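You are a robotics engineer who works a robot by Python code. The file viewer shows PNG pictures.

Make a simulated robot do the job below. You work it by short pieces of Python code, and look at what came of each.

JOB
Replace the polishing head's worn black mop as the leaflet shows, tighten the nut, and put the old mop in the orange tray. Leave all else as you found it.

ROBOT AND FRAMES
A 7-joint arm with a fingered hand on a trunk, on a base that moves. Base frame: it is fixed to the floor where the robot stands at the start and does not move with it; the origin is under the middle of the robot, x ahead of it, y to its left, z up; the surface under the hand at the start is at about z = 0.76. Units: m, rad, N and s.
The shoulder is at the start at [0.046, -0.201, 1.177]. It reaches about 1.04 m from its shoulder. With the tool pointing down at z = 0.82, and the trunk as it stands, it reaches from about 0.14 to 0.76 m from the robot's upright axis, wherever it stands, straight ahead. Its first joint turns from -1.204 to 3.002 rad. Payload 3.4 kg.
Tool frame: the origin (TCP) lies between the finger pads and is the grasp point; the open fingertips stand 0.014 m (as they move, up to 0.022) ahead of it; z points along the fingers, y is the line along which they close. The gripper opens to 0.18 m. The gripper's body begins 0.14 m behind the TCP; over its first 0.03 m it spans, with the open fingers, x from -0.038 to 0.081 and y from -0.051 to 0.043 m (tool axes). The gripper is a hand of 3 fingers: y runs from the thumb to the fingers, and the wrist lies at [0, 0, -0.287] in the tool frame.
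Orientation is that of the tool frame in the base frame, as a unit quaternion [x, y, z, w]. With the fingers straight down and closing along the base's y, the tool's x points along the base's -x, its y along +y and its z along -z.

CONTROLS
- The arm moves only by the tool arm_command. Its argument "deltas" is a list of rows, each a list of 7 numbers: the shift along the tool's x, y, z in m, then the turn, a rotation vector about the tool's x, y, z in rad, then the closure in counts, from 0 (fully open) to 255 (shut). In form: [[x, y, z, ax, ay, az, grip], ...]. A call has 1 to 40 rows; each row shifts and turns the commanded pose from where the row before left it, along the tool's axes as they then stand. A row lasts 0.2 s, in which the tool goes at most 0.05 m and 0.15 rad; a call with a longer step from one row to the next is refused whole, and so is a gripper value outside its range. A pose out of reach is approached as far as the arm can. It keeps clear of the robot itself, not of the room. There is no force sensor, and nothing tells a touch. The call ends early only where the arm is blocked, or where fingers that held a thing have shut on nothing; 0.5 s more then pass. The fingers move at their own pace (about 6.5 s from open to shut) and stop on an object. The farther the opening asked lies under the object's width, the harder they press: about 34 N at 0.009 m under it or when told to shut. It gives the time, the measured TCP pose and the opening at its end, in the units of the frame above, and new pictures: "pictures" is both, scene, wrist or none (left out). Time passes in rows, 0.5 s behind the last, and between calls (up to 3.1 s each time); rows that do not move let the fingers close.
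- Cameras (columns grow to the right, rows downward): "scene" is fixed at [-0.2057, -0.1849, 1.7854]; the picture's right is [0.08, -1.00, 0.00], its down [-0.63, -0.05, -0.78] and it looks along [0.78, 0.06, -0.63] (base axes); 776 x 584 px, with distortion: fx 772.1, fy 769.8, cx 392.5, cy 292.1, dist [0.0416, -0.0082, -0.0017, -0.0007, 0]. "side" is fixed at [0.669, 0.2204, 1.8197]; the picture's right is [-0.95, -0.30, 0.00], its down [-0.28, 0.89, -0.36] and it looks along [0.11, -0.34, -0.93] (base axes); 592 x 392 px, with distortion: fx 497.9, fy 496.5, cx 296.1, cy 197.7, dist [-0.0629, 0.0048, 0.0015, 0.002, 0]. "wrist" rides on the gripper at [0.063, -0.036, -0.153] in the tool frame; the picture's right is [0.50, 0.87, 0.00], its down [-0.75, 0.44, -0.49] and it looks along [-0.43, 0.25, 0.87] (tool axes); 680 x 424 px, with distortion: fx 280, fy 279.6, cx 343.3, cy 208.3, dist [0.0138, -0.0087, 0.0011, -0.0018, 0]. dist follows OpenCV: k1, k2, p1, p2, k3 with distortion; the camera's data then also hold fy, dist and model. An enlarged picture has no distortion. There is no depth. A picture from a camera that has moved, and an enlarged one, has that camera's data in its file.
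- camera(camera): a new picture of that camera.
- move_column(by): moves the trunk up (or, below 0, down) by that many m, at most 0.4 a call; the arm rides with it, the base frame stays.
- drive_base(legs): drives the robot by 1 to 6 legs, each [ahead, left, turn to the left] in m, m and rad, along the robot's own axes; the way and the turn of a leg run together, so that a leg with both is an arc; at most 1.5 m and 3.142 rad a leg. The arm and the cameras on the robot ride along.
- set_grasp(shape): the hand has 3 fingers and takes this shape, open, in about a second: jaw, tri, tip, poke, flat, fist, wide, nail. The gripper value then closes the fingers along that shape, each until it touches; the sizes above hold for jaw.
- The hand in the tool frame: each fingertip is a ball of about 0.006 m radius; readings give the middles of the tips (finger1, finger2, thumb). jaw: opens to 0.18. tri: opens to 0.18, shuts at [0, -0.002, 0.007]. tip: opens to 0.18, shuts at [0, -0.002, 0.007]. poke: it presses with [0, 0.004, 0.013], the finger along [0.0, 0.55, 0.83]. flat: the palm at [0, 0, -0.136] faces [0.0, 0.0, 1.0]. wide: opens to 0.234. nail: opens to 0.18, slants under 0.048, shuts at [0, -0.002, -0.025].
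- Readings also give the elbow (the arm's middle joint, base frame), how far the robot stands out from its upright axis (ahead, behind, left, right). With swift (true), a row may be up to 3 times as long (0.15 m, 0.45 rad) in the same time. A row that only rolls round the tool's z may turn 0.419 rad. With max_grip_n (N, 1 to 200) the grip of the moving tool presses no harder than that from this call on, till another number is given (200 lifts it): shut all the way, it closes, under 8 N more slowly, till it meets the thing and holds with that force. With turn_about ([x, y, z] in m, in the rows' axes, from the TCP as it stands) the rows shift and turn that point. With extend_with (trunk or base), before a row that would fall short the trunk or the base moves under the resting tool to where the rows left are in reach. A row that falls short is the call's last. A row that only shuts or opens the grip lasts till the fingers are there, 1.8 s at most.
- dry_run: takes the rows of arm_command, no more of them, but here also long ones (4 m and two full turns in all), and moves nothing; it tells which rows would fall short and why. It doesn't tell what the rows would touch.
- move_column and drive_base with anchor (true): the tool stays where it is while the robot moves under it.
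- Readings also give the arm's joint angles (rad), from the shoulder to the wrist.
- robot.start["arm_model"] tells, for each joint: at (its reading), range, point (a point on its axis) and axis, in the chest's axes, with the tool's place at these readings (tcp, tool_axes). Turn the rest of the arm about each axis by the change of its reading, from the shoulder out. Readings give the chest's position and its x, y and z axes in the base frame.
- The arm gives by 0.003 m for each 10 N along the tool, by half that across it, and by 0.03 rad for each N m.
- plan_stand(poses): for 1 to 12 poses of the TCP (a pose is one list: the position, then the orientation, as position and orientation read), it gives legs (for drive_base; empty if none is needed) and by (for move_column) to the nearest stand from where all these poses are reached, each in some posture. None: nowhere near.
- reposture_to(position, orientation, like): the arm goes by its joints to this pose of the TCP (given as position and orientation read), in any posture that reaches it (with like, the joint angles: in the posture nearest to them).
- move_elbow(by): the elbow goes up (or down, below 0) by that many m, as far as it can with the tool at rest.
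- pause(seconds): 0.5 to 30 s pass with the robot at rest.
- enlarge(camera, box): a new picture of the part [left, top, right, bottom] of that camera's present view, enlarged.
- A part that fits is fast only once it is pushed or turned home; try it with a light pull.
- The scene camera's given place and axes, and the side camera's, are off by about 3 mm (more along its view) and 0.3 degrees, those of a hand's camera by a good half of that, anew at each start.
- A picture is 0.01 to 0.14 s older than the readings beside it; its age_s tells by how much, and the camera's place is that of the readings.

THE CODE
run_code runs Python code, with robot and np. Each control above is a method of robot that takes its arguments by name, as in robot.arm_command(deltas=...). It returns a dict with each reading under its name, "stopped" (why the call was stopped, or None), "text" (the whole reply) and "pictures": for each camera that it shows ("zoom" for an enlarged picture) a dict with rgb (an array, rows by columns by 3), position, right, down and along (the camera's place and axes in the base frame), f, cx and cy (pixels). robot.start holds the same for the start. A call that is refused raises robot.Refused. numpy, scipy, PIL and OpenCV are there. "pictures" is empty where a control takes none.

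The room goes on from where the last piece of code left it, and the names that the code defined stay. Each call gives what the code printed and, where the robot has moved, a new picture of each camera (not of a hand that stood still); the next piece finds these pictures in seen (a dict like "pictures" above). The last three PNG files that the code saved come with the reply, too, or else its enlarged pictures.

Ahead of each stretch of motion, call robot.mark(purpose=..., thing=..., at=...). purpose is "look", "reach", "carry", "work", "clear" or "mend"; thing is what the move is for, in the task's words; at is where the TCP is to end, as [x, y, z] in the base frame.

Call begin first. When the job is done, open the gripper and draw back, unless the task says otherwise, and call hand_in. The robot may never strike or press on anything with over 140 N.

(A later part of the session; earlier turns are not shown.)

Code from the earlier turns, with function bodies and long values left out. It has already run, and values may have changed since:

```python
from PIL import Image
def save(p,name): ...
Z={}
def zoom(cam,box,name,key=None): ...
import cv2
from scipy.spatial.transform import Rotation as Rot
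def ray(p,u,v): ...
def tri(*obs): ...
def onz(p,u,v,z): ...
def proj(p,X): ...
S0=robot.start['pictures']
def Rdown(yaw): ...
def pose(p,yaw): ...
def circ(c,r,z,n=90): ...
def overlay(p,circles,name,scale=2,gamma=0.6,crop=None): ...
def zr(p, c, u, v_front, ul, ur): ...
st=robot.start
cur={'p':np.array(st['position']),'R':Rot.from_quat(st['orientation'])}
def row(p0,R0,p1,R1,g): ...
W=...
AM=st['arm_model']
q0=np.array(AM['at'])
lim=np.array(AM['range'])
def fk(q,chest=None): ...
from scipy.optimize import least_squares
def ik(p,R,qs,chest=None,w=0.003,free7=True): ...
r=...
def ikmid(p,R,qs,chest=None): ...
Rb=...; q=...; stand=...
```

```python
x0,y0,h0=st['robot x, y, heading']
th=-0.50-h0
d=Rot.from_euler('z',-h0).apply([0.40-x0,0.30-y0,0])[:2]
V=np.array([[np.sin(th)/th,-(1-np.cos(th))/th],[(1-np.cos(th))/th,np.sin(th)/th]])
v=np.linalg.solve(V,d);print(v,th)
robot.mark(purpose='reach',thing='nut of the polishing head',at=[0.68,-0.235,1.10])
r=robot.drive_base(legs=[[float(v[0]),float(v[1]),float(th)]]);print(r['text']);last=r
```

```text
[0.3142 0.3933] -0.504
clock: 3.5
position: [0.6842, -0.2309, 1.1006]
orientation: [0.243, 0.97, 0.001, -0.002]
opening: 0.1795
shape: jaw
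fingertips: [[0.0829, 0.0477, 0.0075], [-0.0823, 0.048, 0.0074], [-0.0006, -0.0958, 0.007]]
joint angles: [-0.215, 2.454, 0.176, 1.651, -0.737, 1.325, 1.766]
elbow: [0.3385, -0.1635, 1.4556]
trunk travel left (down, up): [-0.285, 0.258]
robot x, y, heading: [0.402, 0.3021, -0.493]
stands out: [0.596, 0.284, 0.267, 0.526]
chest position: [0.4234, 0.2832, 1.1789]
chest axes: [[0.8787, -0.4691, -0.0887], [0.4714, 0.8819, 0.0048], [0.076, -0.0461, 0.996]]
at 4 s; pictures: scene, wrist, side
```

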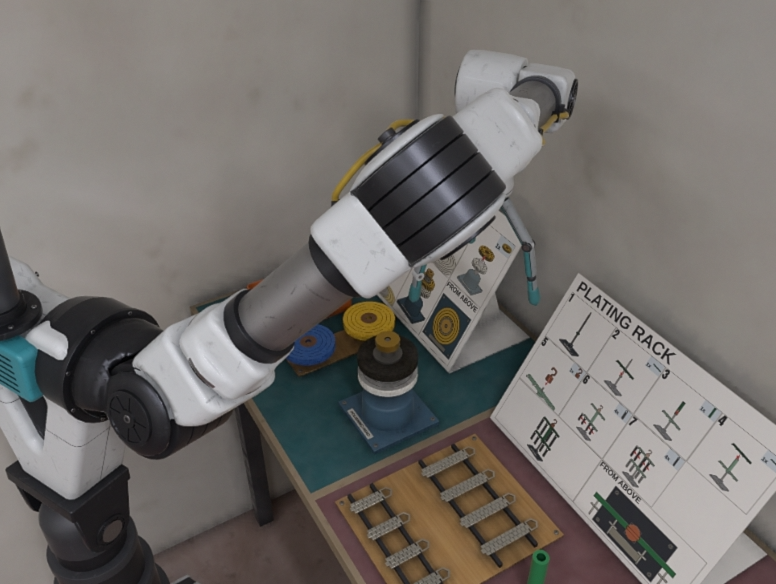

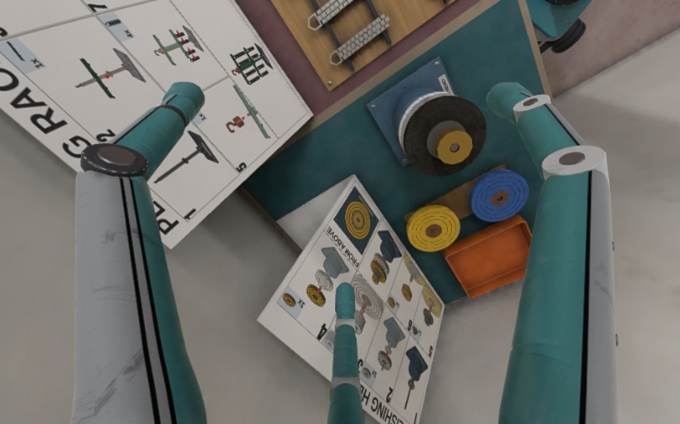

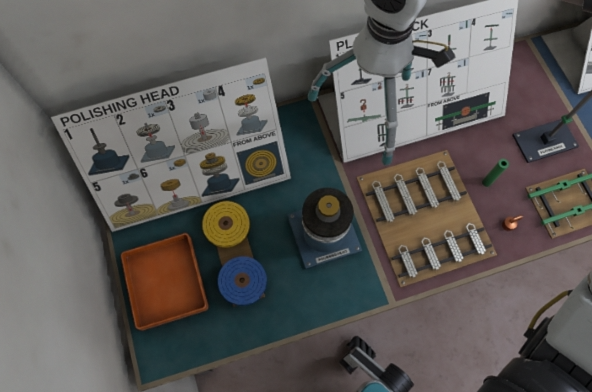

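```python
p=zoom('wrist',[393,105,506,176],'a.png','w1')
def segdist(a,b,c,d):
    s=np.linspace(0,1,200)[:,None];A=a+(b-a)*s;B=c+(d-c)*s
    return np.linalg.norm(A[:,None]-B[None],axis=2).min()
def ik3(p,R,qs,j3,chest):
    def f(q):
        P,Rr,_=fk(q,chest);return np.r_[P-p,0.3*(Rr.inv()*R).as_rotvec(),0.05*(q[2]-j3)]
    lo=lim[:,0].copy();hi=lim[:,1].copy();lo[6]=-9;hi[6]=9
    s=least_squares(f,np.clip(qs,lo+1e-4,hi-1e-4),bounds=(lo,hi));return s.x,np.linalg.norm(s.fun[:6])
camS=np.array(S0['scene']['position'])
for j3 in [-1.3,-1.5,-1.75,-2.0,-2.2,-2.35,-2.5]:
    q,e=ik3(np.array([0.707,-0.105,0.955]),Rdown(-0.5),np.array([1.9,1,-1.75,1.9,-1.4,1.55,2.5]),j3,last)
    pts=fk(q,last)[2];T=np.array([0.707,-0.105,0.94])
    print(j3,q,round(e,4),pts[3],round(segdist(camS,T,pts[1],pts[3]),3),round(segdist(camS,T,pts[3],pts[5]),3))
qa=np.array(last['joint angles'])
qb,e=ik3(np.array([0.707,-0.105,1.05]),Rdown(-0.9),np.array([1.9,1,-1.75,1.9,-1.4,1.55,2.5]),-2.3,last);print(qb)
for s in np.linspace(0,1,9):
    P,R_,pts=fk(qa+(qb-qa)*s,last);print(P,R_.apply([0,0,1]),pts[3])
```

```text
-1.3 [ 1.5787  1.0099 -1.3     1.925  -1.5388  1.7769  2.4927] 0.0 [ 0.404  -0.2785  1.1685] 0.051 0.106
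-1.5 [ 1.7369  1.0253 -1.5     1.9256 -1.4832  1.6866  2.4869] 0.0 [ 0.3984 -0.2789  1.1984] 0.039 0.112
-1.75 [ 1.9358  1.0222 -1.75    1.9273 -1.4149  1.5766  2.4726] 0.0 [ 0.3936 -0.2758  1.2351] 0.024 0.118
-2.0 [ 2.1319  0.9935 -2.      1.9302 -1.3416  1.4624  2.4491] 0.0 [ 0.3911 -0.2683  1.2733] 0.007 0.124
-2.2 [ 2.2833  0.9492 -2.2     1.9339 -1.2736  1.3624  2.4205] 0.0 [ 0.3909 -0.2582  1.3064] 0.011 0.129
-2.35 [ 2.3915  0.9006 -2.35    1.9379 -1.2129  1.2792  2.3901] 0.0 [ 0.3923 -0.2473  1.3335] 0.026 0.132
-2.5 [ 2.4931  0.8359 -2.5     1.9437 -1.1395  1.1867  2.3479] 0.0 [ 0.3955 -0.2323  1.3628] 0.045 0.136
[ 2.536   0.8874 -2.3     1.868  -1.0765  1.4474  2.7312]
[ 0.6858 -0.2256  1.1047] [-0.0023 -0.0035 -1.    ] [ 0.3385 -0.1647  1.4558]
[ 0.5974 -0.2902  1.1177] [ 0.1415  0.0467 -0.9888] [ 0.2237 -0.1717  1.4198]
[ 0.5502 -0.3023  1.0837] [ 0.283   0.1623 -0.9453] [ 0.1506 -0.1843  1.3458]
[ 0.5611 -0.275   1.0371] [ 0.3797  0.3119 -0.871 ] [ 0.1315 -0.2067  1.2614]
[ 0.6114 -0.2204  1.0081] [ 0.3889  0.4532 -0.8021] [ 0.1629 -0.2362  1.1967]
[ 0.6669 -0.1539  1.0033] [ 0.308   0.5306 -0.7897] [ 0.2274 -0.2643  1.1739]
[ 0.7032 -0.0979  1.0114] [ 0.182   0.4893 -0.8529] [ 0.2997 -0.2795  1.2014]
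[ 0.7153 -0.077   1.0239] [ 0.0706  0.303  -0.9504] [ 0.3548 -0.2713  1.2719]
[ 0.707 -0.105  1.05 ] [ 0. -0. -1.] [ 0.3744 -0.233   1.3658]
at 4 s; pictures: a.png
```

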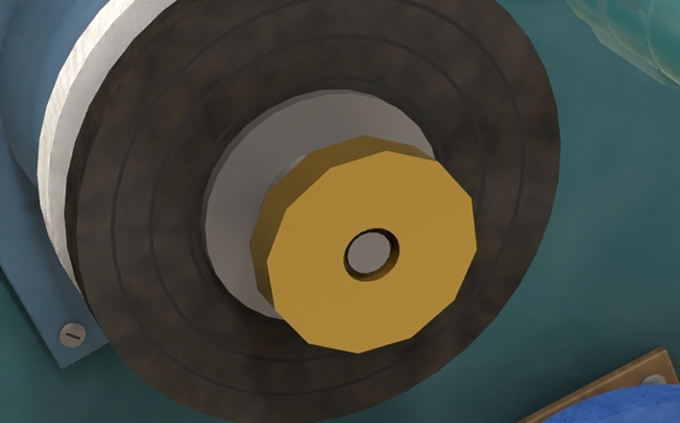

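```python
print(tri((Z['w1'],372,254),(Z['wristH'],373.5,276.5)))
print(tri((Z['w1'],372,254),(Z['sideH'],304,149),(Z['sceneH'],385.5,172)))
print(onz(Z['w1'],372,254,0.946),onz(Z['w1'],372,254,0.943))
# size-based depth from the nut's 12 corners
cor=np.array([(386,151),(436,157),(472,193),(477,247),(459,300),(412,340),(357,353),(307,345),(276,311),(267,260),(286,208),(330,168)],float)
def fitnut(p,cor,x0=(0.707,-0.105,0.945)):
    best=None
    for sg in(1,-1):
      for a0 in np.arange(0,6.28,1.0):
        def f(x):
            t=x[3]+sg*np.arange(len(cor))*np.pi/6
            return (proj(p,np.stack([x[0]+0.02*np.cos(t),x[1]+0.02*np.sin(t),np.full(len(cor),x[2])],1))-cor).ravel()
        s=least_squares(f,[*x0,a0])
        if best is None or s.cost<best.cost:best=s
    return best.x,np.degrees(best.x[3])%30,np.sqrt(2*best.cost/len(cor))
print(fitnut(Z['w1'],cor))
for dz in [0.12,0.15,0.18]:
    ch=dict(last);ch['chest position']=list(np.array(last['chest position'])+[0,0,dz])
    q=np.array([1.9,1,-1.75,1.9,-1.4,1.55,2.5])
    for k,w in W.items():
        q,e=ikmid(np.array(w),Rdown(-0.5),q,ch);pts=fk(q,ch)[2]
        print(dz,k,q,round(e,4),pts[3],round(segdist(camS,np.array(w),pts[1],pts[3]),3))
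```

```text
(array([ 0.7052, -0.1034,  0.941 ]), [0.0004, 0.0004])
(array([ 0.7063, -0.1055,  0.947 ]), [0.0026, 0.0017, 0.0018])
[ 0.704  -0.1058  0.946 ] [ 0.7048 -0.1045  0.943 ]
(array([ 0.7048, -0.1047,  0.9432,  3.2412]), np.float64(5.705235474926468), np.float64(2.24343918465685))
0.12 head [ 1.5881  1.0224 -1.6729  1.9223 -1.6606  1.4324  2.488 ] 0.0 [ 0.3996 -0.2788  1.279 ] 0.031
0.12 headup [ 1.821   1.0295 -1.7249  1.94   -1.497   1.5281  2.4825] 0.0 [ 0.3954 -0.2785  1.3299] 0.011
0.12 put [ 1.247   0.7164 -1.7417  1.9785 -2.0442  1.3069  2.9333] 0.0 [ 0.4881 -0.2321  1.1689] 0.103
0.12 tray [ 1.3399 -0.0137 -1.6526  0.7595 -1.7396  1.2905  2.3902] 0.0 [ 0.6852 -0.0357  1.1756] 0.06
0.12 trayup [ 1.6356  0.0626 -1.7245  0.98   -1.5019  1.4301  2.4943] 0.0 [ 0.6901 -0.0719  1.2847] 0.023
0.12 yel [ 1.3982  0.4224 -1.6753  1.154  -1.7072  1.2848  2.3436] 0.0 [ 0.5953 -0.1758  1.2015] 0.06
0.12 yelup [ 1.7529  0.4785 -1.7632  1.3078 -1.4494  1.4504  2.3937] 0.0 [ 0.5891 -0.1958  1.3259] 0.026
0.15 head [ 1.5111  1.0137 -1.6545  1.9037 -1.7132  1.4007  2.4855] 0.0 [ 0.4012 -0.2774  1.2918] 0.046
0.15 headup [ 1.744   1.0303 -1.7086  1.9405 -1.5518  1.4958  2.4865] 0.0 [ 0.3967 -0.2794  1.3432] 0.027
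0.15 put [ 1.1797  0.7037 -1.7303  1.9248 -2.0945  1.2806  2.9094] 0.0 [ 0.4842 -0.2254  1.1792] 0.116
0.15 tray [ 1.2881 -0.043  -1.6363  0.6822 -1.7738  1.2573  2.3497] 0.0 [ 0.6836 -0.022   1.1878] 0.078
0.15 trayup [ 1.5811  0.0562 -1.7126  0.9598 -1.5493  1.4077  2.4872] 0.0 [ 0.6902 -0.0691  1.2941] 0.037
0.15 yel [ 1.3458  0.4022 -1.6626  1.1032 -1.7383  1.2541  2.3211] 0.0 [ 0.5962 -0.1678  1.2129] 0.074
0.15 yelup [ 1.6961  0.4769 -1.7494  1.3011 -1.4939  1.4254  2.3955] 0.0 [ 0.5905 -0.1958  1.3362] 0.04
0.18 head [ 1.4359  1.0018 -1.6365  1.8788 -1.7638  1.3686  2.4806] 0.0 [ 0.4028 -0.2751  1.3045] 0.061
0.18 headup [ 1.6661  1.0279 -1.6911  1.9346 -1.6066  1.4639  2.4884] 0.0 [ 0.3981 -0.2795  1.3562] 0.042
0.18 put [ 1.1174  0.6879 -1.7202  1.8652 -2.139   1.2496  2.8842] 0.0 [ 0.4807 -0.2179  1.1907] 0.129
0.18 tray [ 1.2368 -0.0813 -1.6163  0.5852 -1.8046  1.22    2.2977] 0.0 [ 0.6823 -0.0047  1.2012] 0.097
0.18 trayup [ 1.5266  0.0471 -1.7002  0.9317 -1.5956  1.3846  2.4753] 0.0 [ 0.6897 -0.0648  1.3037] 0.052
0.18 yel [ 1.2949  0.378  -1.6505  1.0435 -1.7652  1.2211  2.2936] 0.0 [ 0.5973 -0.1583  1.2247] 0.089
0.18 yelup [ 1.6391  0.4728 -1.7353  1.2881 -1.5378  1.4005  2.3939] 0.0 [ 0.5917 -0.1947  1.3463] 0.054
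at 4 s; pictures: none, as the robot has not moved
```

```python
robot.mark(purpose='reach',thing='nut of the polishing head',at=[0.705,-0.1045,1.08])
r=robot.move_column(by=0.17);print(r['text']);last=r
qa=np.array(last['joint angles'])
yaw0=np.radians(-39.3)
qb,e=ik3(np.array([0.705,-0.1045,1.08]),Rdown(yaw0),np.array([1.9,1,-1.75,1.9,-1.4,1.55,2.5]),-2.05,last);print(qb,e)
for s in np.linspace(0,1,9):
    P,R_,pts=fk(qa+(qb-qa)*s,last);print(P,R_.apply([0,0,1]),pts[3])
q=np.array([1.9,1,-1.75,1.9,-1.4,1.55,2.5])
for k,w in W.items():
    q,e=ikmid(np.array(w),Rdown(-0.5),q,last);print(k,q,round(e,4))
```

```text
clock: 6.0
position: [0.6849, -0.2317, 1.2696]
orientation: [0.244, 0.97, 0.001, -0.002]
opening: 0.1795
shape: jaw
fingertips: [[0.0829, 0.0477, 0.0075], [-0.0823, 0.048, 0.0074], [-0.0006, -0.0958, 0.007]]
joint angles: [-0.339, 2.566, 0.089, 1.593, -0.607, 1.26, 1.663]
elbow: [0.3497, -0.1335, 1.6425]
trunk travel left (down, up): [-0.455, 0.088]
robot x, y, heading: [0.4019, 0.302, -0.493]
stands out: [0.596, 0.285, 0.267, 0.489]
chest position: [0.4002, 0.2955, 1.3486]
chest axes: [[0.8819, -0.4714, -0.0063], [0.4714, 0.8819, 0.0047], [0.0034, -0.0071, 1.0]]
[ 1.9784  0.9504 -2.05    1.8628 -1.3876  1.3692  2.6034] 2.8312483383109884e-09
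[ 0.6849 -0.2239  1.2726] [-0.002  -0.0025 -1.    ] [ 0.3479 -0.1327  1.6437]
[ 0.5823 -0.302   1.2815] [ 0.1012  0.0087 -0.9948] [ 0.2342 -0.1477  1.6171]
[ 0.512  -0.3256  1.2374] [ 0.1983  0.0899 -0.976 ] [ 0.1515 -0.1639  1.5531]
[ 0.4987 -0.3069  1.1689] [ 0.2735  0.2126 -0.9381] [ 0.1137 -0.1854  1.4707]
[ 0.5353 -0.2588  1.1085] [ 0.2956  0.3385 -0.8933] [ 0.1239 -0.2125  1.3932]
[ 0.5947 -0.1953  1.0735] [ 0.2491  0.4204 -0.8725] [ 0.1741 -0.2408  1.342 ]
[ 0.6492 -0.1348  1.0617] [ 0.1535  0.4087 -0.8996] [ 0.2482 -0.263   1.3309]
[ 0.6855 -0.0985  1.064 ] [ 0.0562  0.2685 -0.9616] [ 0.3259 -0.2704  1.3635]
[ 0.705  -0.1045  1.08  ] [ 0. -0. -1.] [ 0.3884 -0.2558  1.4325]
head [ 1.3928  0.9648 -1.651   1.8007 -1.7263  1.372   2.4351] 0.0
headup [ 1.6177  0.9871 -1.7103  1.8501 -1.5763  1.4647  2.4412] 0.0
put [ 1.0719  0.6762 -1.713   1.8132 -2.0852  1.2449  2.8317] 0.0
tray [ 1.162  -0.1631 -1.5593  0.3875 -1.806   1.226   2.1688] 0.0001
trayup [ 1.448  -0.0003 -1.6821  0.795  -1.5839  1.4028  2.383 ] 0.0
yel [ 1.2281  0.3306 -1.6389  0.9287 -1.7336  1.2327  2.2167] 0.0
yelup [ 1.566   0.4285 -1.7338  1.1745 -1.5132  1.4141  2.3217] 0.0
at 6 s; pictures: scene, wrist, side
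```

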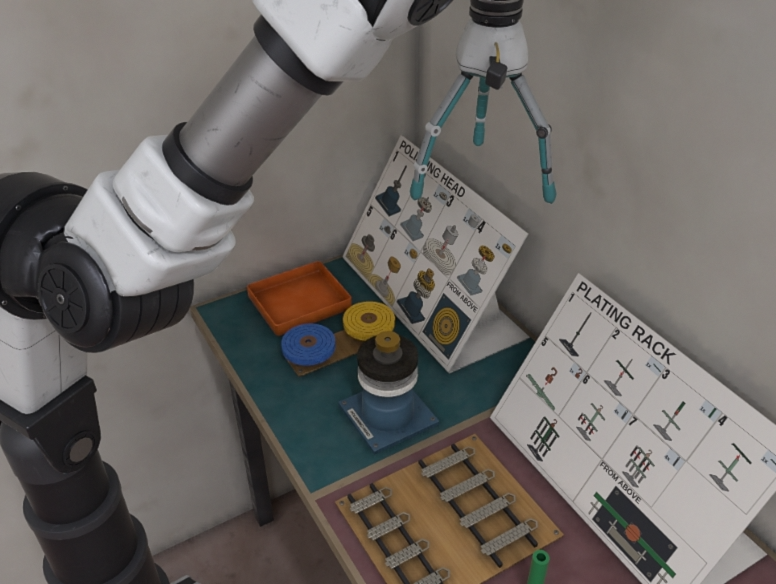

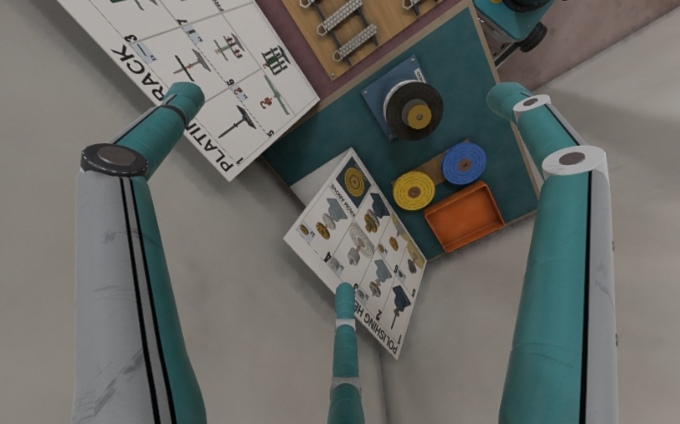

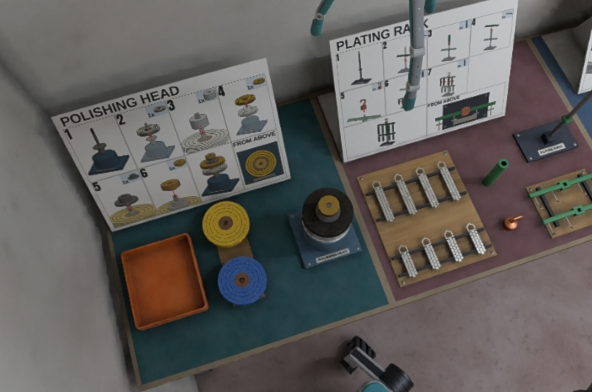

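```python
qb,e=ik3(np.array([0.705,-0.1045,1.07]),Rdown(yaw0),qb,-2.05,last)
robot.mark(purpose='reach',thing='nut of the polishing head',at=[0.705,-0.1045,1.07])
try:
    r=robot.reposture_to(position=[0.705,-0.1045,1.07],orientation=list(map(float,Rdown(yaw0).as_quat())),like=list(map(float,qb)));print(r['text']);last=r
except robot.Refused as ex: print('refused',ex)
```

```text
clock: 12.4
position: [0.7061, -0.1049, 1.0705]
orientation: [0.335, 0.942, 0.0, 0.0]
opening: 0.1795
shape: jaw
fingertips: [[0.0829, 0.0477, 0.0075], [-0.0823, 0.048, 0.0074], [-0.0006, -0.0958, 0.007]]
joint angles: [1.927, 0.953, -1.997, 1.878, -1.421, 1.384, 2.632]
elbow: [0.3914, -0.2584, 1.4201]
trunk travel left (down, up): [-0.455, 0.088]
robot x, y, heading: [0.402, 0.302, -0.493]
stands out: [0.564, 0.284, 0.267, 0.586]
chest position: [0.4017, 0.2934, 1.3483]
chest axes: [[0.8819, -0.4714, -0.0068], [0.4714, 0.8819, 0.0047], [0.0038, -0.0074, 1.0]]
at 12 s; pictures: scene, wrist, side
```

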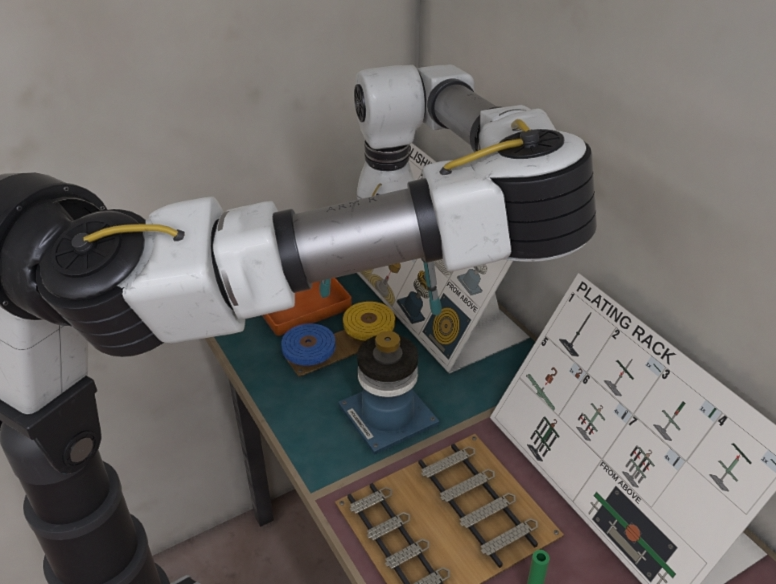

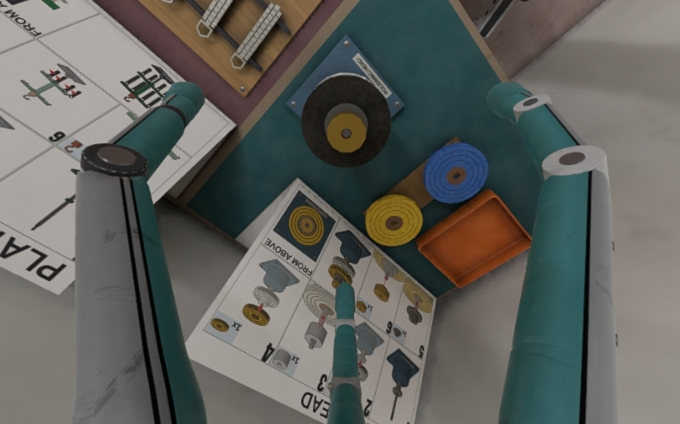

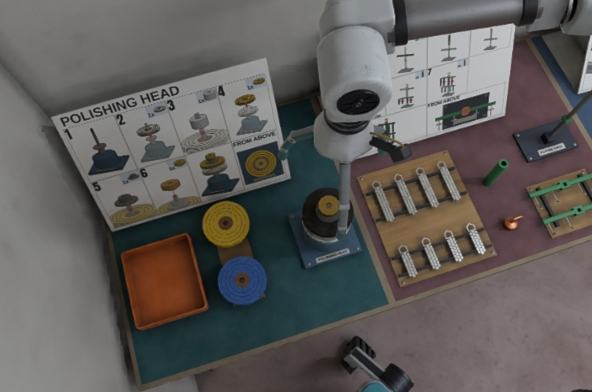

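```python
from scipy.ndimage import map_coordinates,gaussian_filter
def zoomat(cam,X,name,key=None,k=6.0,full=None):
    full=full or robot.camera(camera=cam)['pictures'][cam]
    u,v=proj(full,np.array(X))[0];h,w=full['rgb'].shape[:2]
    bw,bh=w/k,h/k
    l=int(np.clip(u-bw/2,0,w-bw));t=int(np.clip(v-bh/2,0,h-bh))
    return zoom(cam,[l,t,int(l+bw),int(t+bh)],name,key)
def edgefit(p,model,x0,ranges=(10,5,3),name=None,thr=2.0,prior=None):
    """model(x)-> list of closed 3D contours"""
    im=np.stack([gaussian_filter(p['rgb'][...,i].astype(float),0.8) for i in range(3)],-1);h,w=im.shape[:2]
    x=np.array(x0,float)
    for rg in ranges:
        Q=[];N=[]
        for C in model(x):
            q=proj(p,C);t=np.roll(q,-1,0)-np.roll(q,1,0);t/=np.linalg.norm(t,axis=1)[:,None]
            Q.append(q);N.append(np.stack([t[:,1],-t[:,0]],1))
        Q=np.vstack(Q);N=np.vstack(N);s=np.arange(-rg,rg+.01,0.25)
        P=Q[:,None]+N[:,None]*s[None,:,None]
        val=np.stack([map_coordinates(im[...,i],[P[...,1],P[...,0]],order=3,mode='nearest') for i in range(3)],-1)
        g=np.linalg.norm(np.gradient(val,0.25,axis=1),axis=2)
        j=g.argmax(1);E=P[np.arange(len(Q)),j]
        ok=(g.max(1)>thr)&(j>0)&(j<len(s)-1)&(E[:,0]>2)&(E[:,0]<w-3)&(E[:,1]>2)&(E[:,1]<h-3)
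        def f(x):
            q=np.vstack([proj(p,C) for C in model(x)]);return ((q-E)*N).sum(1)[ok]
        sol=least_squares(f,x,loss='cauchy',f_scale=max(0.5,rg/8),x_scale=0.001);x=sol.x
    if name:
        o=cv2.resize((255*(p['rgb']/255.)**0.6).astype(np.uint8),None,fx=2,fy=2,interpolation=cv2.INTER_CUBIC)
        for C in model(x):
            for u,v in proj(p,C): cv2.circle(o,(int(round(u*2+.5)),int(round(v*2+.5))),1,(255,0,0),-1)
        Image.fromarray(o).save(name)
    return x,float(np.median(np.abs(sol.fun))),int(ok.sum())
def poly(c,z,a,R=0.02,n=12):
    t=a+np.arange(n+1)*2*np.pi/n;V=np.stack([c[0]+R*np.cos(t),c[1]+R*np.sin(t),np.full(n+1,z)],1)
    return np.vstack([V[i]+(V[i+1]-V[i])*s for i in range(n) for s in (0.15,0.32,0.5,0.68,0.85)])
nutm=lambda x:[poly(x,x[2],x[3]),circ(x,0.0053,x[2],30)]
print(edgefit(Z['w1'],nutm,[0.7048,-0.1047,0.9432,0.1]))
p=zoomat('wrist',[0.705,-0.1045,0.938],'a.png','w2')
print(edgefit(p,nutm,[0.7048,-0.1047,0.9432,0.1],ranges=(14,8,4,3),name='a.png'))
print(edgefit(Z['sideH'],nutm,[*onz(Z['sideH'],304,149,0.945),0.1]))
print(edgefit(Z['sceneH'],nutm,[*onz(Z['sceneH'],385.5,172,0.945),0.1]))
p=zoomat('wrist',[0.912,-0.05,0.808],'b.png','w2y',k=5)
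print({k:v for k,v in last.items() if k not in('pictures','text')})
print({k:v for k,v in p.items() if k!='rgb'})
```

```text
(array([ 0.7058, -0.1035,  0.94  ,  0.0914]), 0.19383175435819883, 90)
(array([ 0.7068, -0.1032,  0.9404,  0.0915]), 0.01070547604718175, 89)
(array([ 0.7077, -0.1051,  0.9444,  0.0978]), 0.010403097885567664, 88)
(array([ 0.7072, -0.1061,  0.9484,  0.0951]), 0.017765559462683864, 90)
{'stopped': None, 'clock': 12.4, 'position': [0.7061, -0.1049, 1.0705], 'orientation': [0.335, 0.942, 0.0, 0.0], 'opening': 0.1795, 'shape': 'jaw', 'fingertips': [[0.0829, 0.0477, 0.0075], [-0.0823, 0.048, 0.0074], [-0.0006, -0.0958, 0.007]], 'joint angles': [1.927, 0.953, -1.997, 1.878, -1.421, 1.384, 2.632], 'elbow': [0.3914, -0.2584, 1.4201], 'trunk travel left (down, up)': [-0.455, 0.088], 'robot x, y, heading': [0.402, 0.302, -0.493], 'stands out': [0.564, 0.284, 0.267, 0.586], 'chest position': [0.4017, 0.2934, 1.3483], 'chest axes': [[0.8819, -0.4714, -0.0068], [0.4714, 0.8819, 0.0047], [0.0038, -0.0074, 1.0]]}
{'position': array([ 0.6342, -0.0947,  1.2225]), 'right': array([0.1621, 0.9868, 0.0011]), 'down': array([ 0.8589, -0.1417,  0.4922]), 'along': array([ 0.4859, -0.0789, -0.8704]), 'f': 1399.3, 'cx': 91.4, 'cy': 138.3, 'age_s': 0.024}
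at 12 s; pictures: a.png, b.png
```

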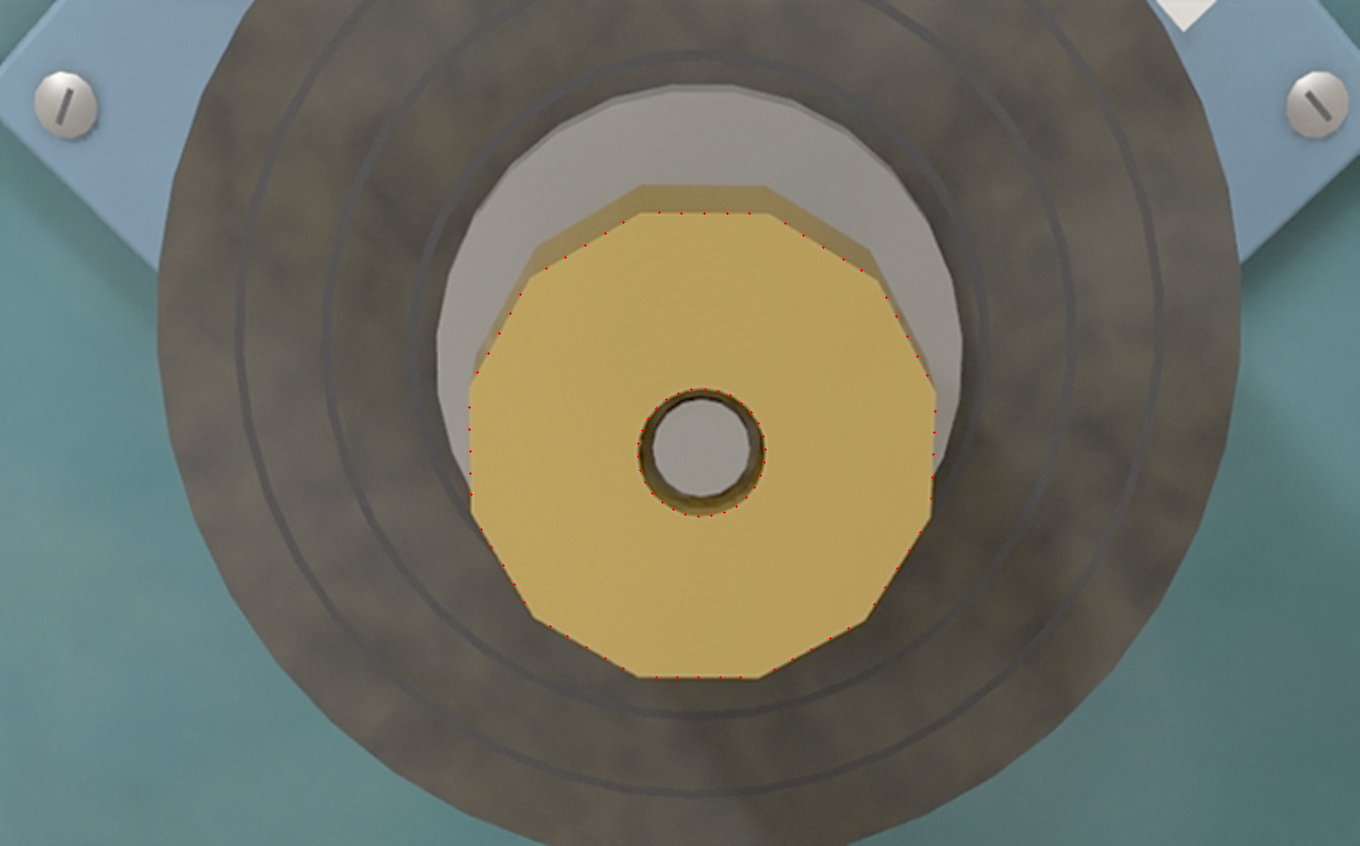

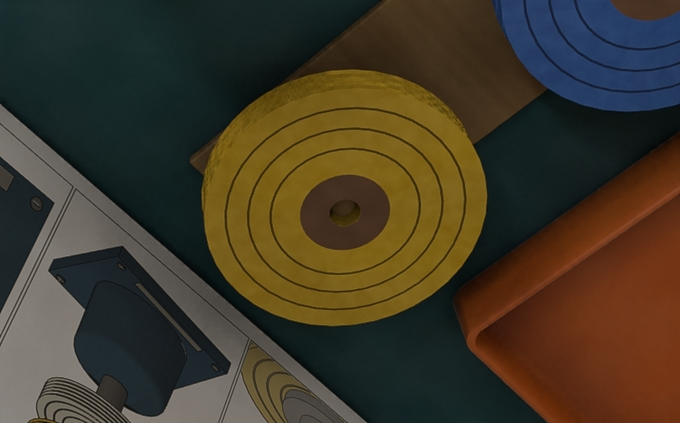

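```python
cmd={'p':np.array(last['position']),'R':Rdown(yaw0),'g':0,'yaw':yaw0}
LOG=[]
def show(r):
    R_=Rot.from_quat(r['orientation']);y=R_.apply([0,1,0])
    print('t',r['clock'],'stopped',r['stopped'],'pos',r['position'],'err mm',np.round((np.array(r['position'])-cmd['p'])*1e3,1),'yaw',round(np.degrees(np.arctan2(-y[0],y[1])),1),'zax',R_.apply([0,0,1])[:2],'\n  open',r['opening'],'tips',r['fingertips'],'\n  q',r['joint angles'],'elbow',r['elbow'])
def send(rows,**kw):
    global last
    r=robot.arm_command(deltas=rows,**kw);last=r;LOG.append({k:v for k,v in r.items() if k!='pictures'});return r
def seg(p0,y0,p1,y1,g,step=0.04,n=None):
    p0=np.array(p0,float);p1=np.array(p1,float)
    n=max(n or 1,int(np.ceil(np.linalg.norm(p1-p0)/step-1e-9)),int(np.ceil(abs(y1-y0)/0.145)))
    return [row(p0+(p1-p0)*i/n,Rdown(y0+(y1-y0)*i/n),p0+(p1-p0)*(i+1)/n,Rdown(y0+(y1-y0)*(i+1)/n),g) for i in range(n)]
def plan(wps):
    rows=[];p,y,g=cmd['p'].copy(),cmd['yaw'],cmd['g']
    for w in wps:
        p1=np.array(w.get('p',p),float)+np.array(w.get('d',[0,0,0]));y1=w.get('yaw',y);g=w.get('g',g)
        rows+=seg(p,y,p1,y1,g,w.get('step',0.04),w.get('n'));p,y=p1,y1
    return rows,p,y,g
def go(*wps,**kw):
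    rows,p,y,g=plan(wps)
    r=send(rows,**kw);cmd.update(p=p,yaw=y,g=g);show(r)
    if r['stopped'] or 'short' in r['text']: print(r['text'])
    return r
robot.mark(purpose='reach',thing='nut of the polishing head',at=[0.7068,-0.1035,0.972])
r=go(dict(p=[0.7068,-0.1035,0.972],g=176,n=20))
p=zoomat('wrist',[0.7068,-0.1035,0.942],'a.png','w3',k=3)
print(edgefit(p,nutm,[0.7068,-0.1032,0.9404,0.0915],ranges=(10,6,4,3),name='a.png'))
p=zoom('scene',[323,290,453,388],'b.png','s3')
p=zoom('side',[278,170,377,236],'c.png','d3')
```

```text
t 16.7 stopped None pos [0.7066, -0.1021, 0.9703] err mm [-0.2  1.4 -1.7] yaw -39.2 zax [0. 0.] 
  open 0.0556 tips [[0.0302, 0.0168, 0.009], [-0.03, 0.017, 0.0078], [-0.0002, -0.0338, 0.0067]] 
  q [1.778, 0.915, -2.068, 1.847, -1.543, 1.216, 2.662] elbow [0.4138, -0.26, 1.3857]
(array([ 0.7059, -0.1035,  0.9397,  0.0929]), 0.01745440842470108, 90)
at 17 s; pictures: scene, wrist, side, a.png, b.png, c.png
```

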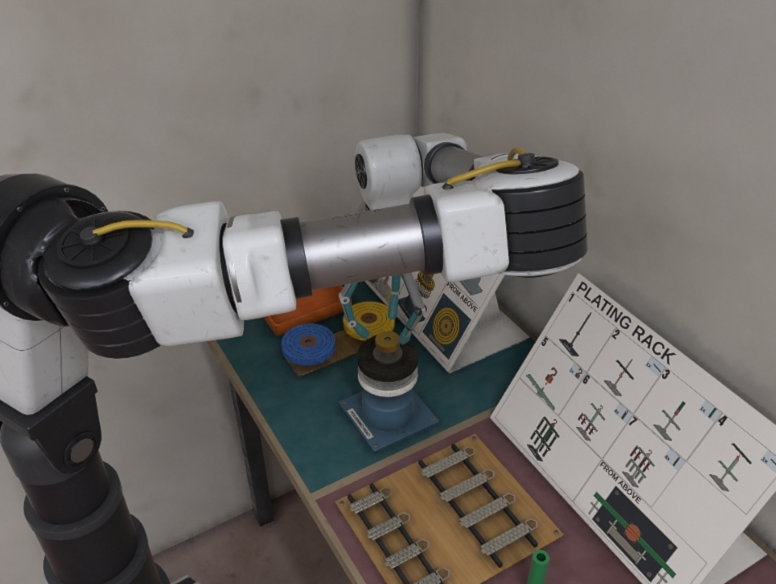

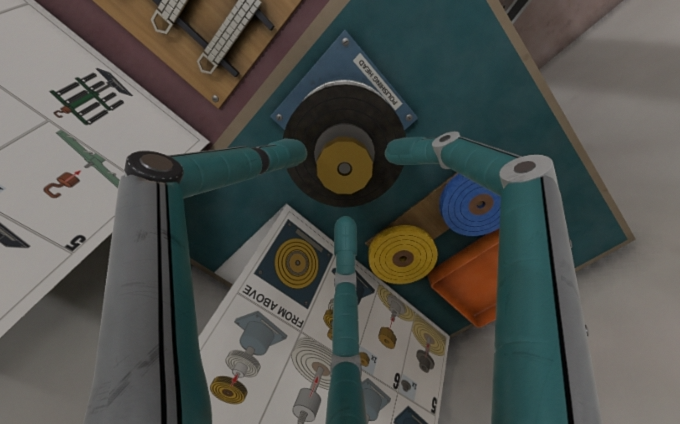

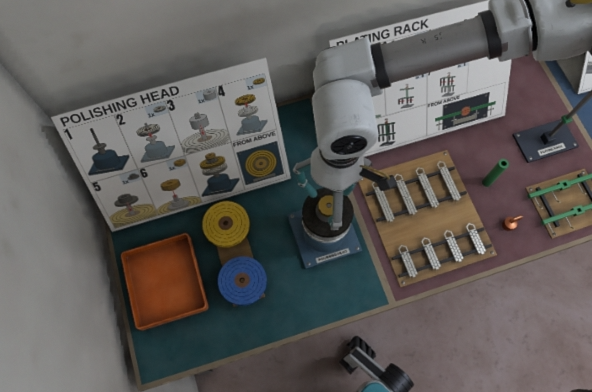

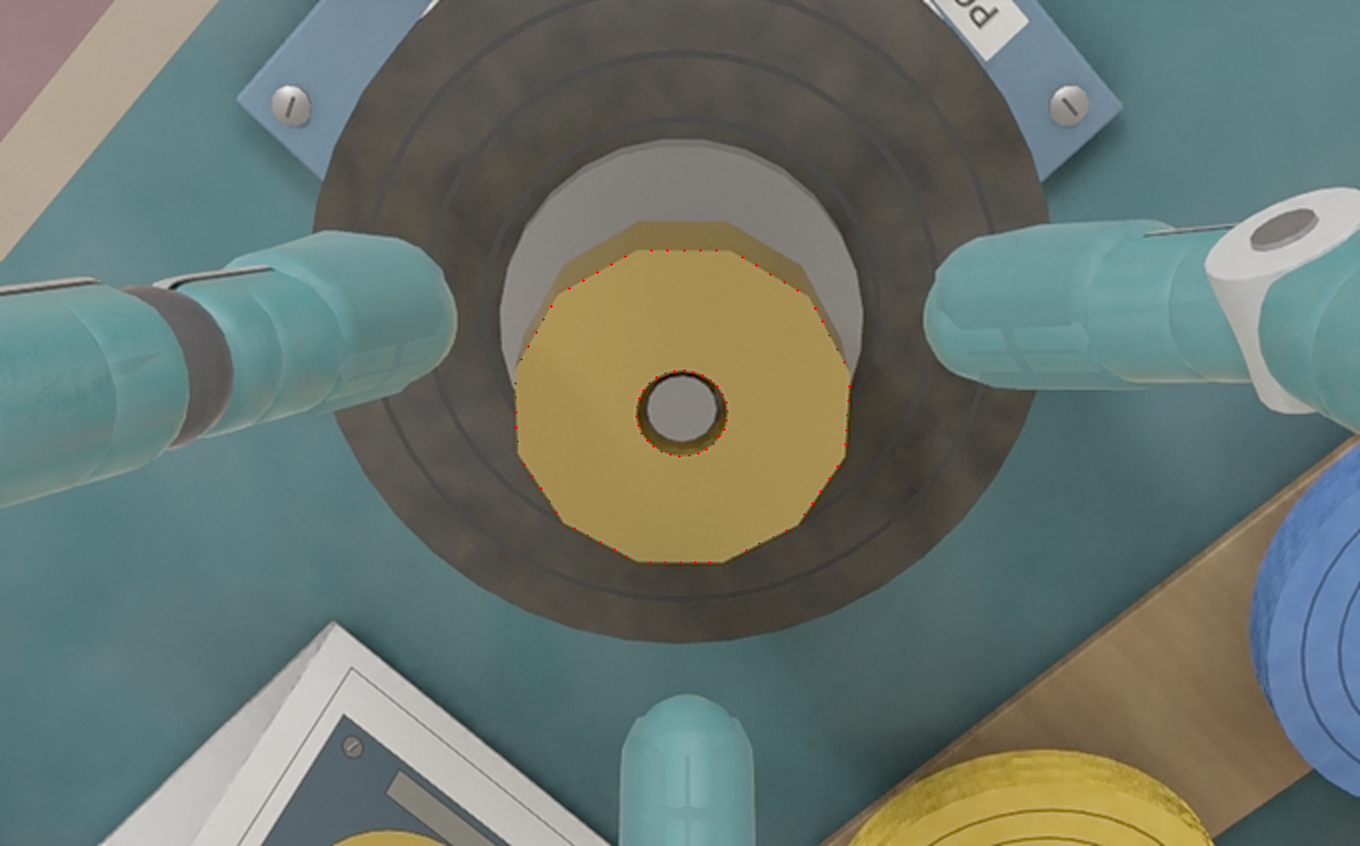

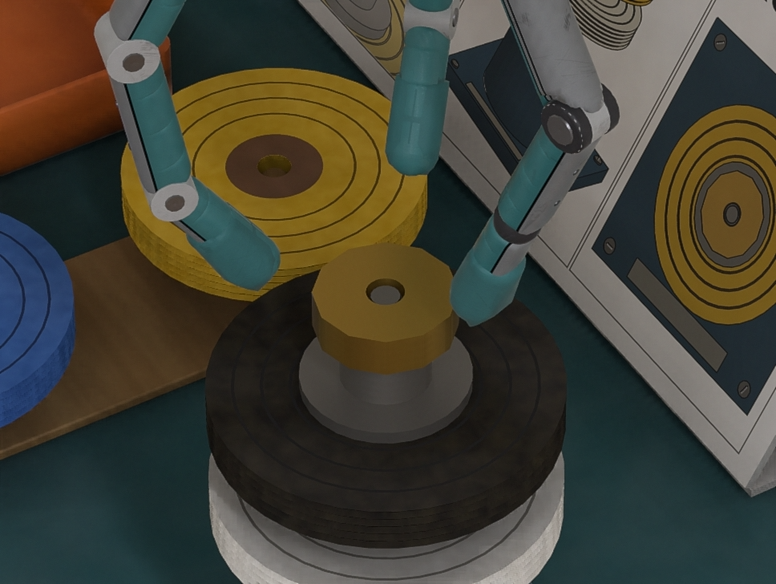

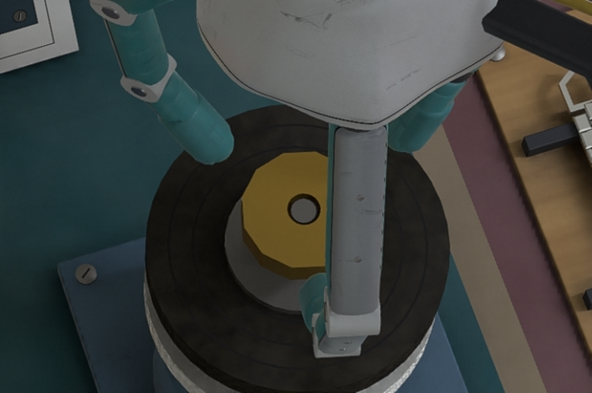

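```python
# camera mount in tool frame (nominal), from the readings so far
def campose(p): return np.array(p['position']),np.stack([p['right'],p['down'],p['along']],1)
ms=[]
for rd,pp in [(st,S0['wrist']),(last,Z['w3'])]:
    R_=Rot.from_quat(rd['orientation']).as_matrix();cp,CR=campose(pp)
    print(R_.T@(cp-np.array(rd['position'])),(R_.T@CR).T.ravel())
def tipsW(r):
    return np.array(r['position'])+Rot.from_quat(r['orientation']).apply(np.array(r['fingertips']))
def drawtips(p,r,name,sc=2):
    o=cv2.resize((255*(p['rgb']/255.)**0.6).astype(np.uint8),None,fx=sc,fy=sc,interpolation=cv2.INTER_CUBIC)
    for T in tipsW(r):
        d=T-np.array(p['position']);d/=np.linalg.norm(d);a=np.cross(d,[1,0,0.1]);a/=np.linalg.norm(a);b=np.cross(d,a)
        t=np.linspace(0,6.283,40)[:,None]
        for u,v in proj(p,T+0.006*(a*np.cos(t)+b*np.sin(t))): cv2.circle(o,(int(round((u+.5)*sc-.5)),int(round((v+.5)*sc-.5))),1,(255,0,0),-1)
    Image.fromarray(o).save(name)
drawtips(Z['w3'],last,'a.png');drawtips(Z['s3'],last,'b.png');drawtips(Z['d3'],last,'c.png')
```

```text
[ 0.0635 -0.0362 -0.1532] [ 0.5002  0.8659 -0.0003 -0.7533  0.435  -0.4933 -0.427   0.247   0.8698]
[ 0.0619 -0.0387 -0.1536] [ 0.5005  0.8658 -0.001  -0.7536  0.435  -0.4928 -0.4262  0.2474  0.8701]
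at 17 s; pictures: a.png, b.png, c.png
```

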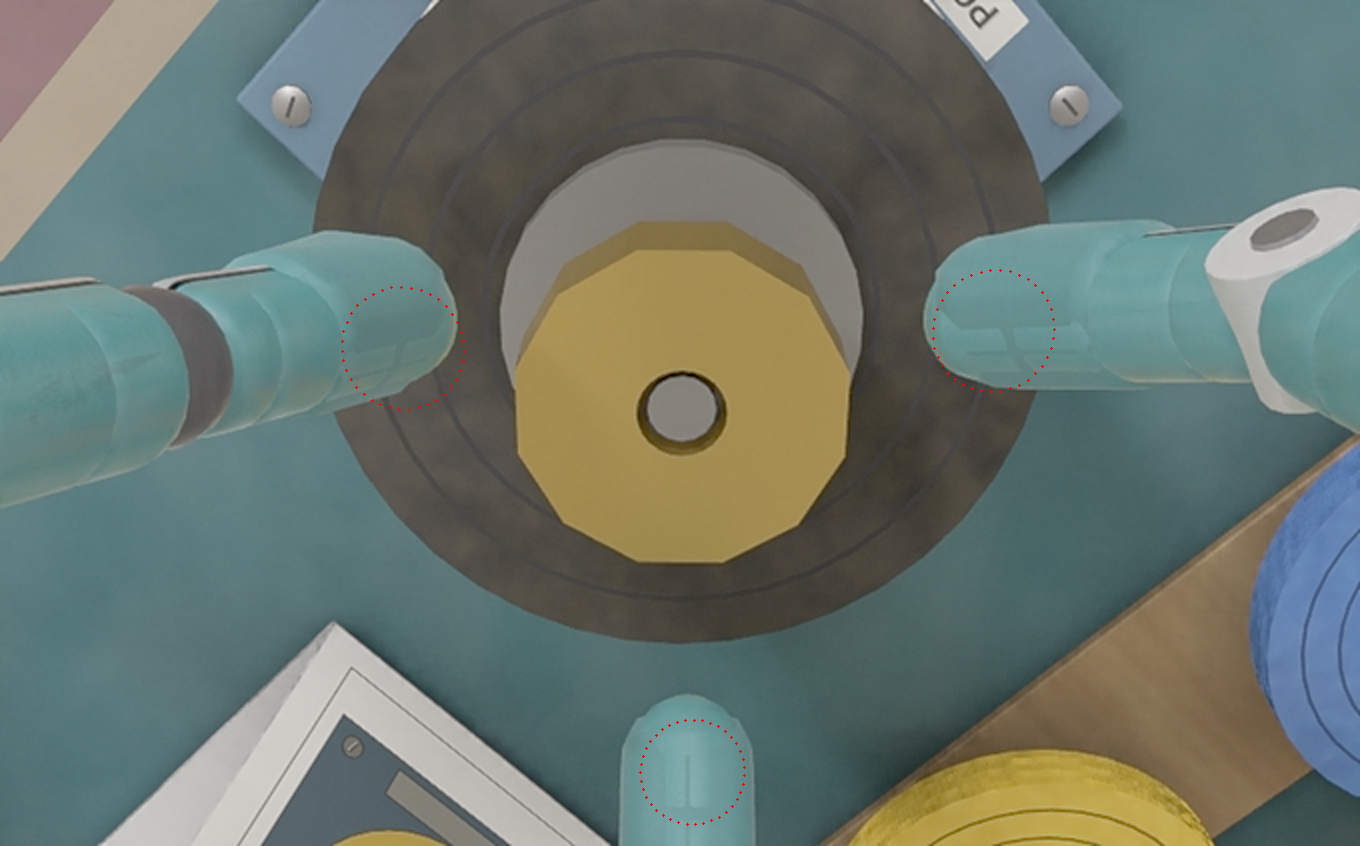

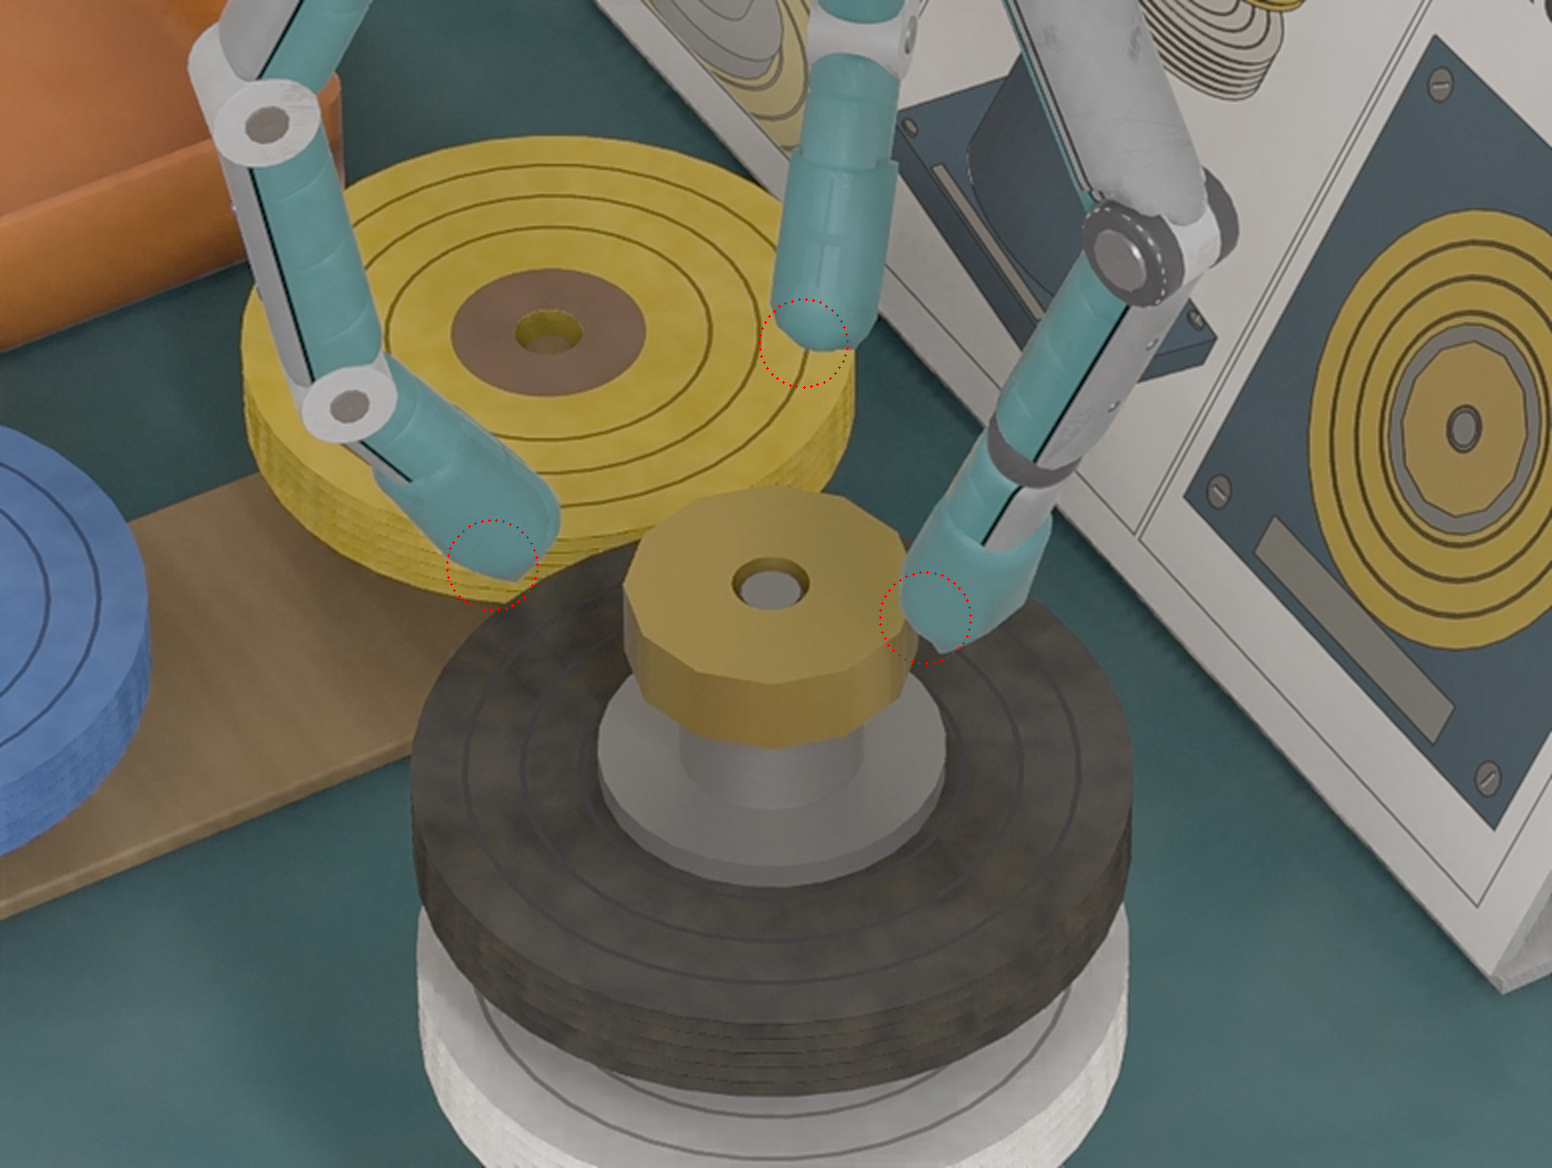

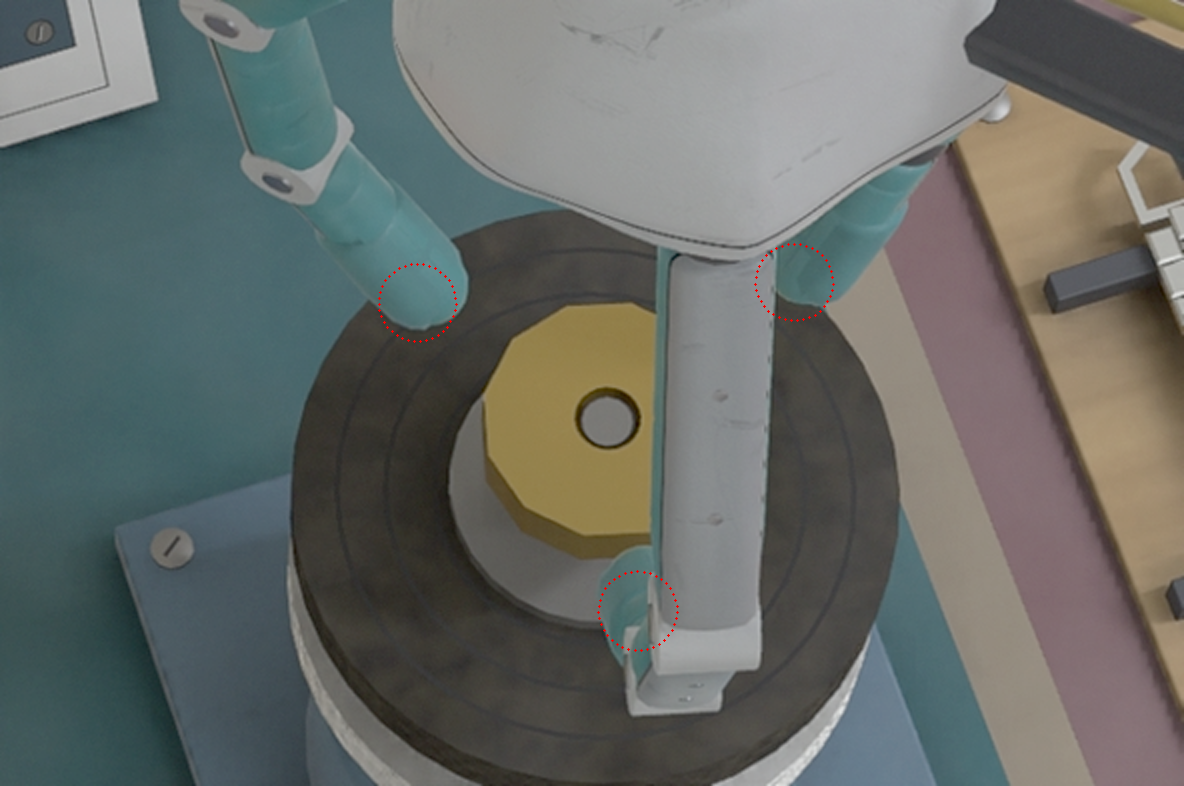

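```python
s_=0.4927;c_=np.sqrt(1-s_**2);e_=np.array([-np.sqrt(3)/2,0.5,0])
CAM={'position':np.array([0.0630,-0.0364,-0.153]),'right':np.array([0.5,np.sqrt(3)/2,0]),'along':s_*e_+[0,0,c_],'down':c_*e_-[0,0,s_]}
def T(p):
    q=dict(p);q.update(CAM);return q
def drawtipsT(p,r,name):
    drawtips(T(p),{'position':[0,0,0],'orientation':[0,0,0,1],'fingertips':r['fingertips']},name)
drawtipsT(Z['w3'],last,'a.png')
x,_,_=edgefit(T(Z['w3']),nutm,[0,0,0.031,np.radians(15)],ranges=(14,8,4,3));print(x,np.degrees(x[3]))
x,_,_=edgefit(T(Z['w2']),nutm,[0,0.001,0.13,np.radians(15)],ranges=(14,8,4,3));print(x,np.degrees(x[3]))
def tcp_from_cam(p):
    cp,CR=campose(p);R_=CR@campose(CAM)[1].T
    return cp-R_@CAM['position'],R_
print(tcp_from_cam(Z['w3']),tcp_from_cam(Z['w2'])[0],fk(np.array(last['joint angles']),last)[0])
```

```text
[0.0006 0.0006 0.0312 0.2731] 15.64691649812056
[0.0012 0.0028 0.1291 0.2695] 15.44229858486414
(array([ 0.7061, -0.1044,  0.9709]), array([[-0.7759,  0.631 ,  0.0002],
       [ 0.631 ,  0.7758,  0.0011],
       [ 0.0004,  0.0009, -1.    ]])) [ 0.706  -0.1063  1.0695] [ 0.707 -0.098  0.974]
at 17 s; pictures: a.png
```

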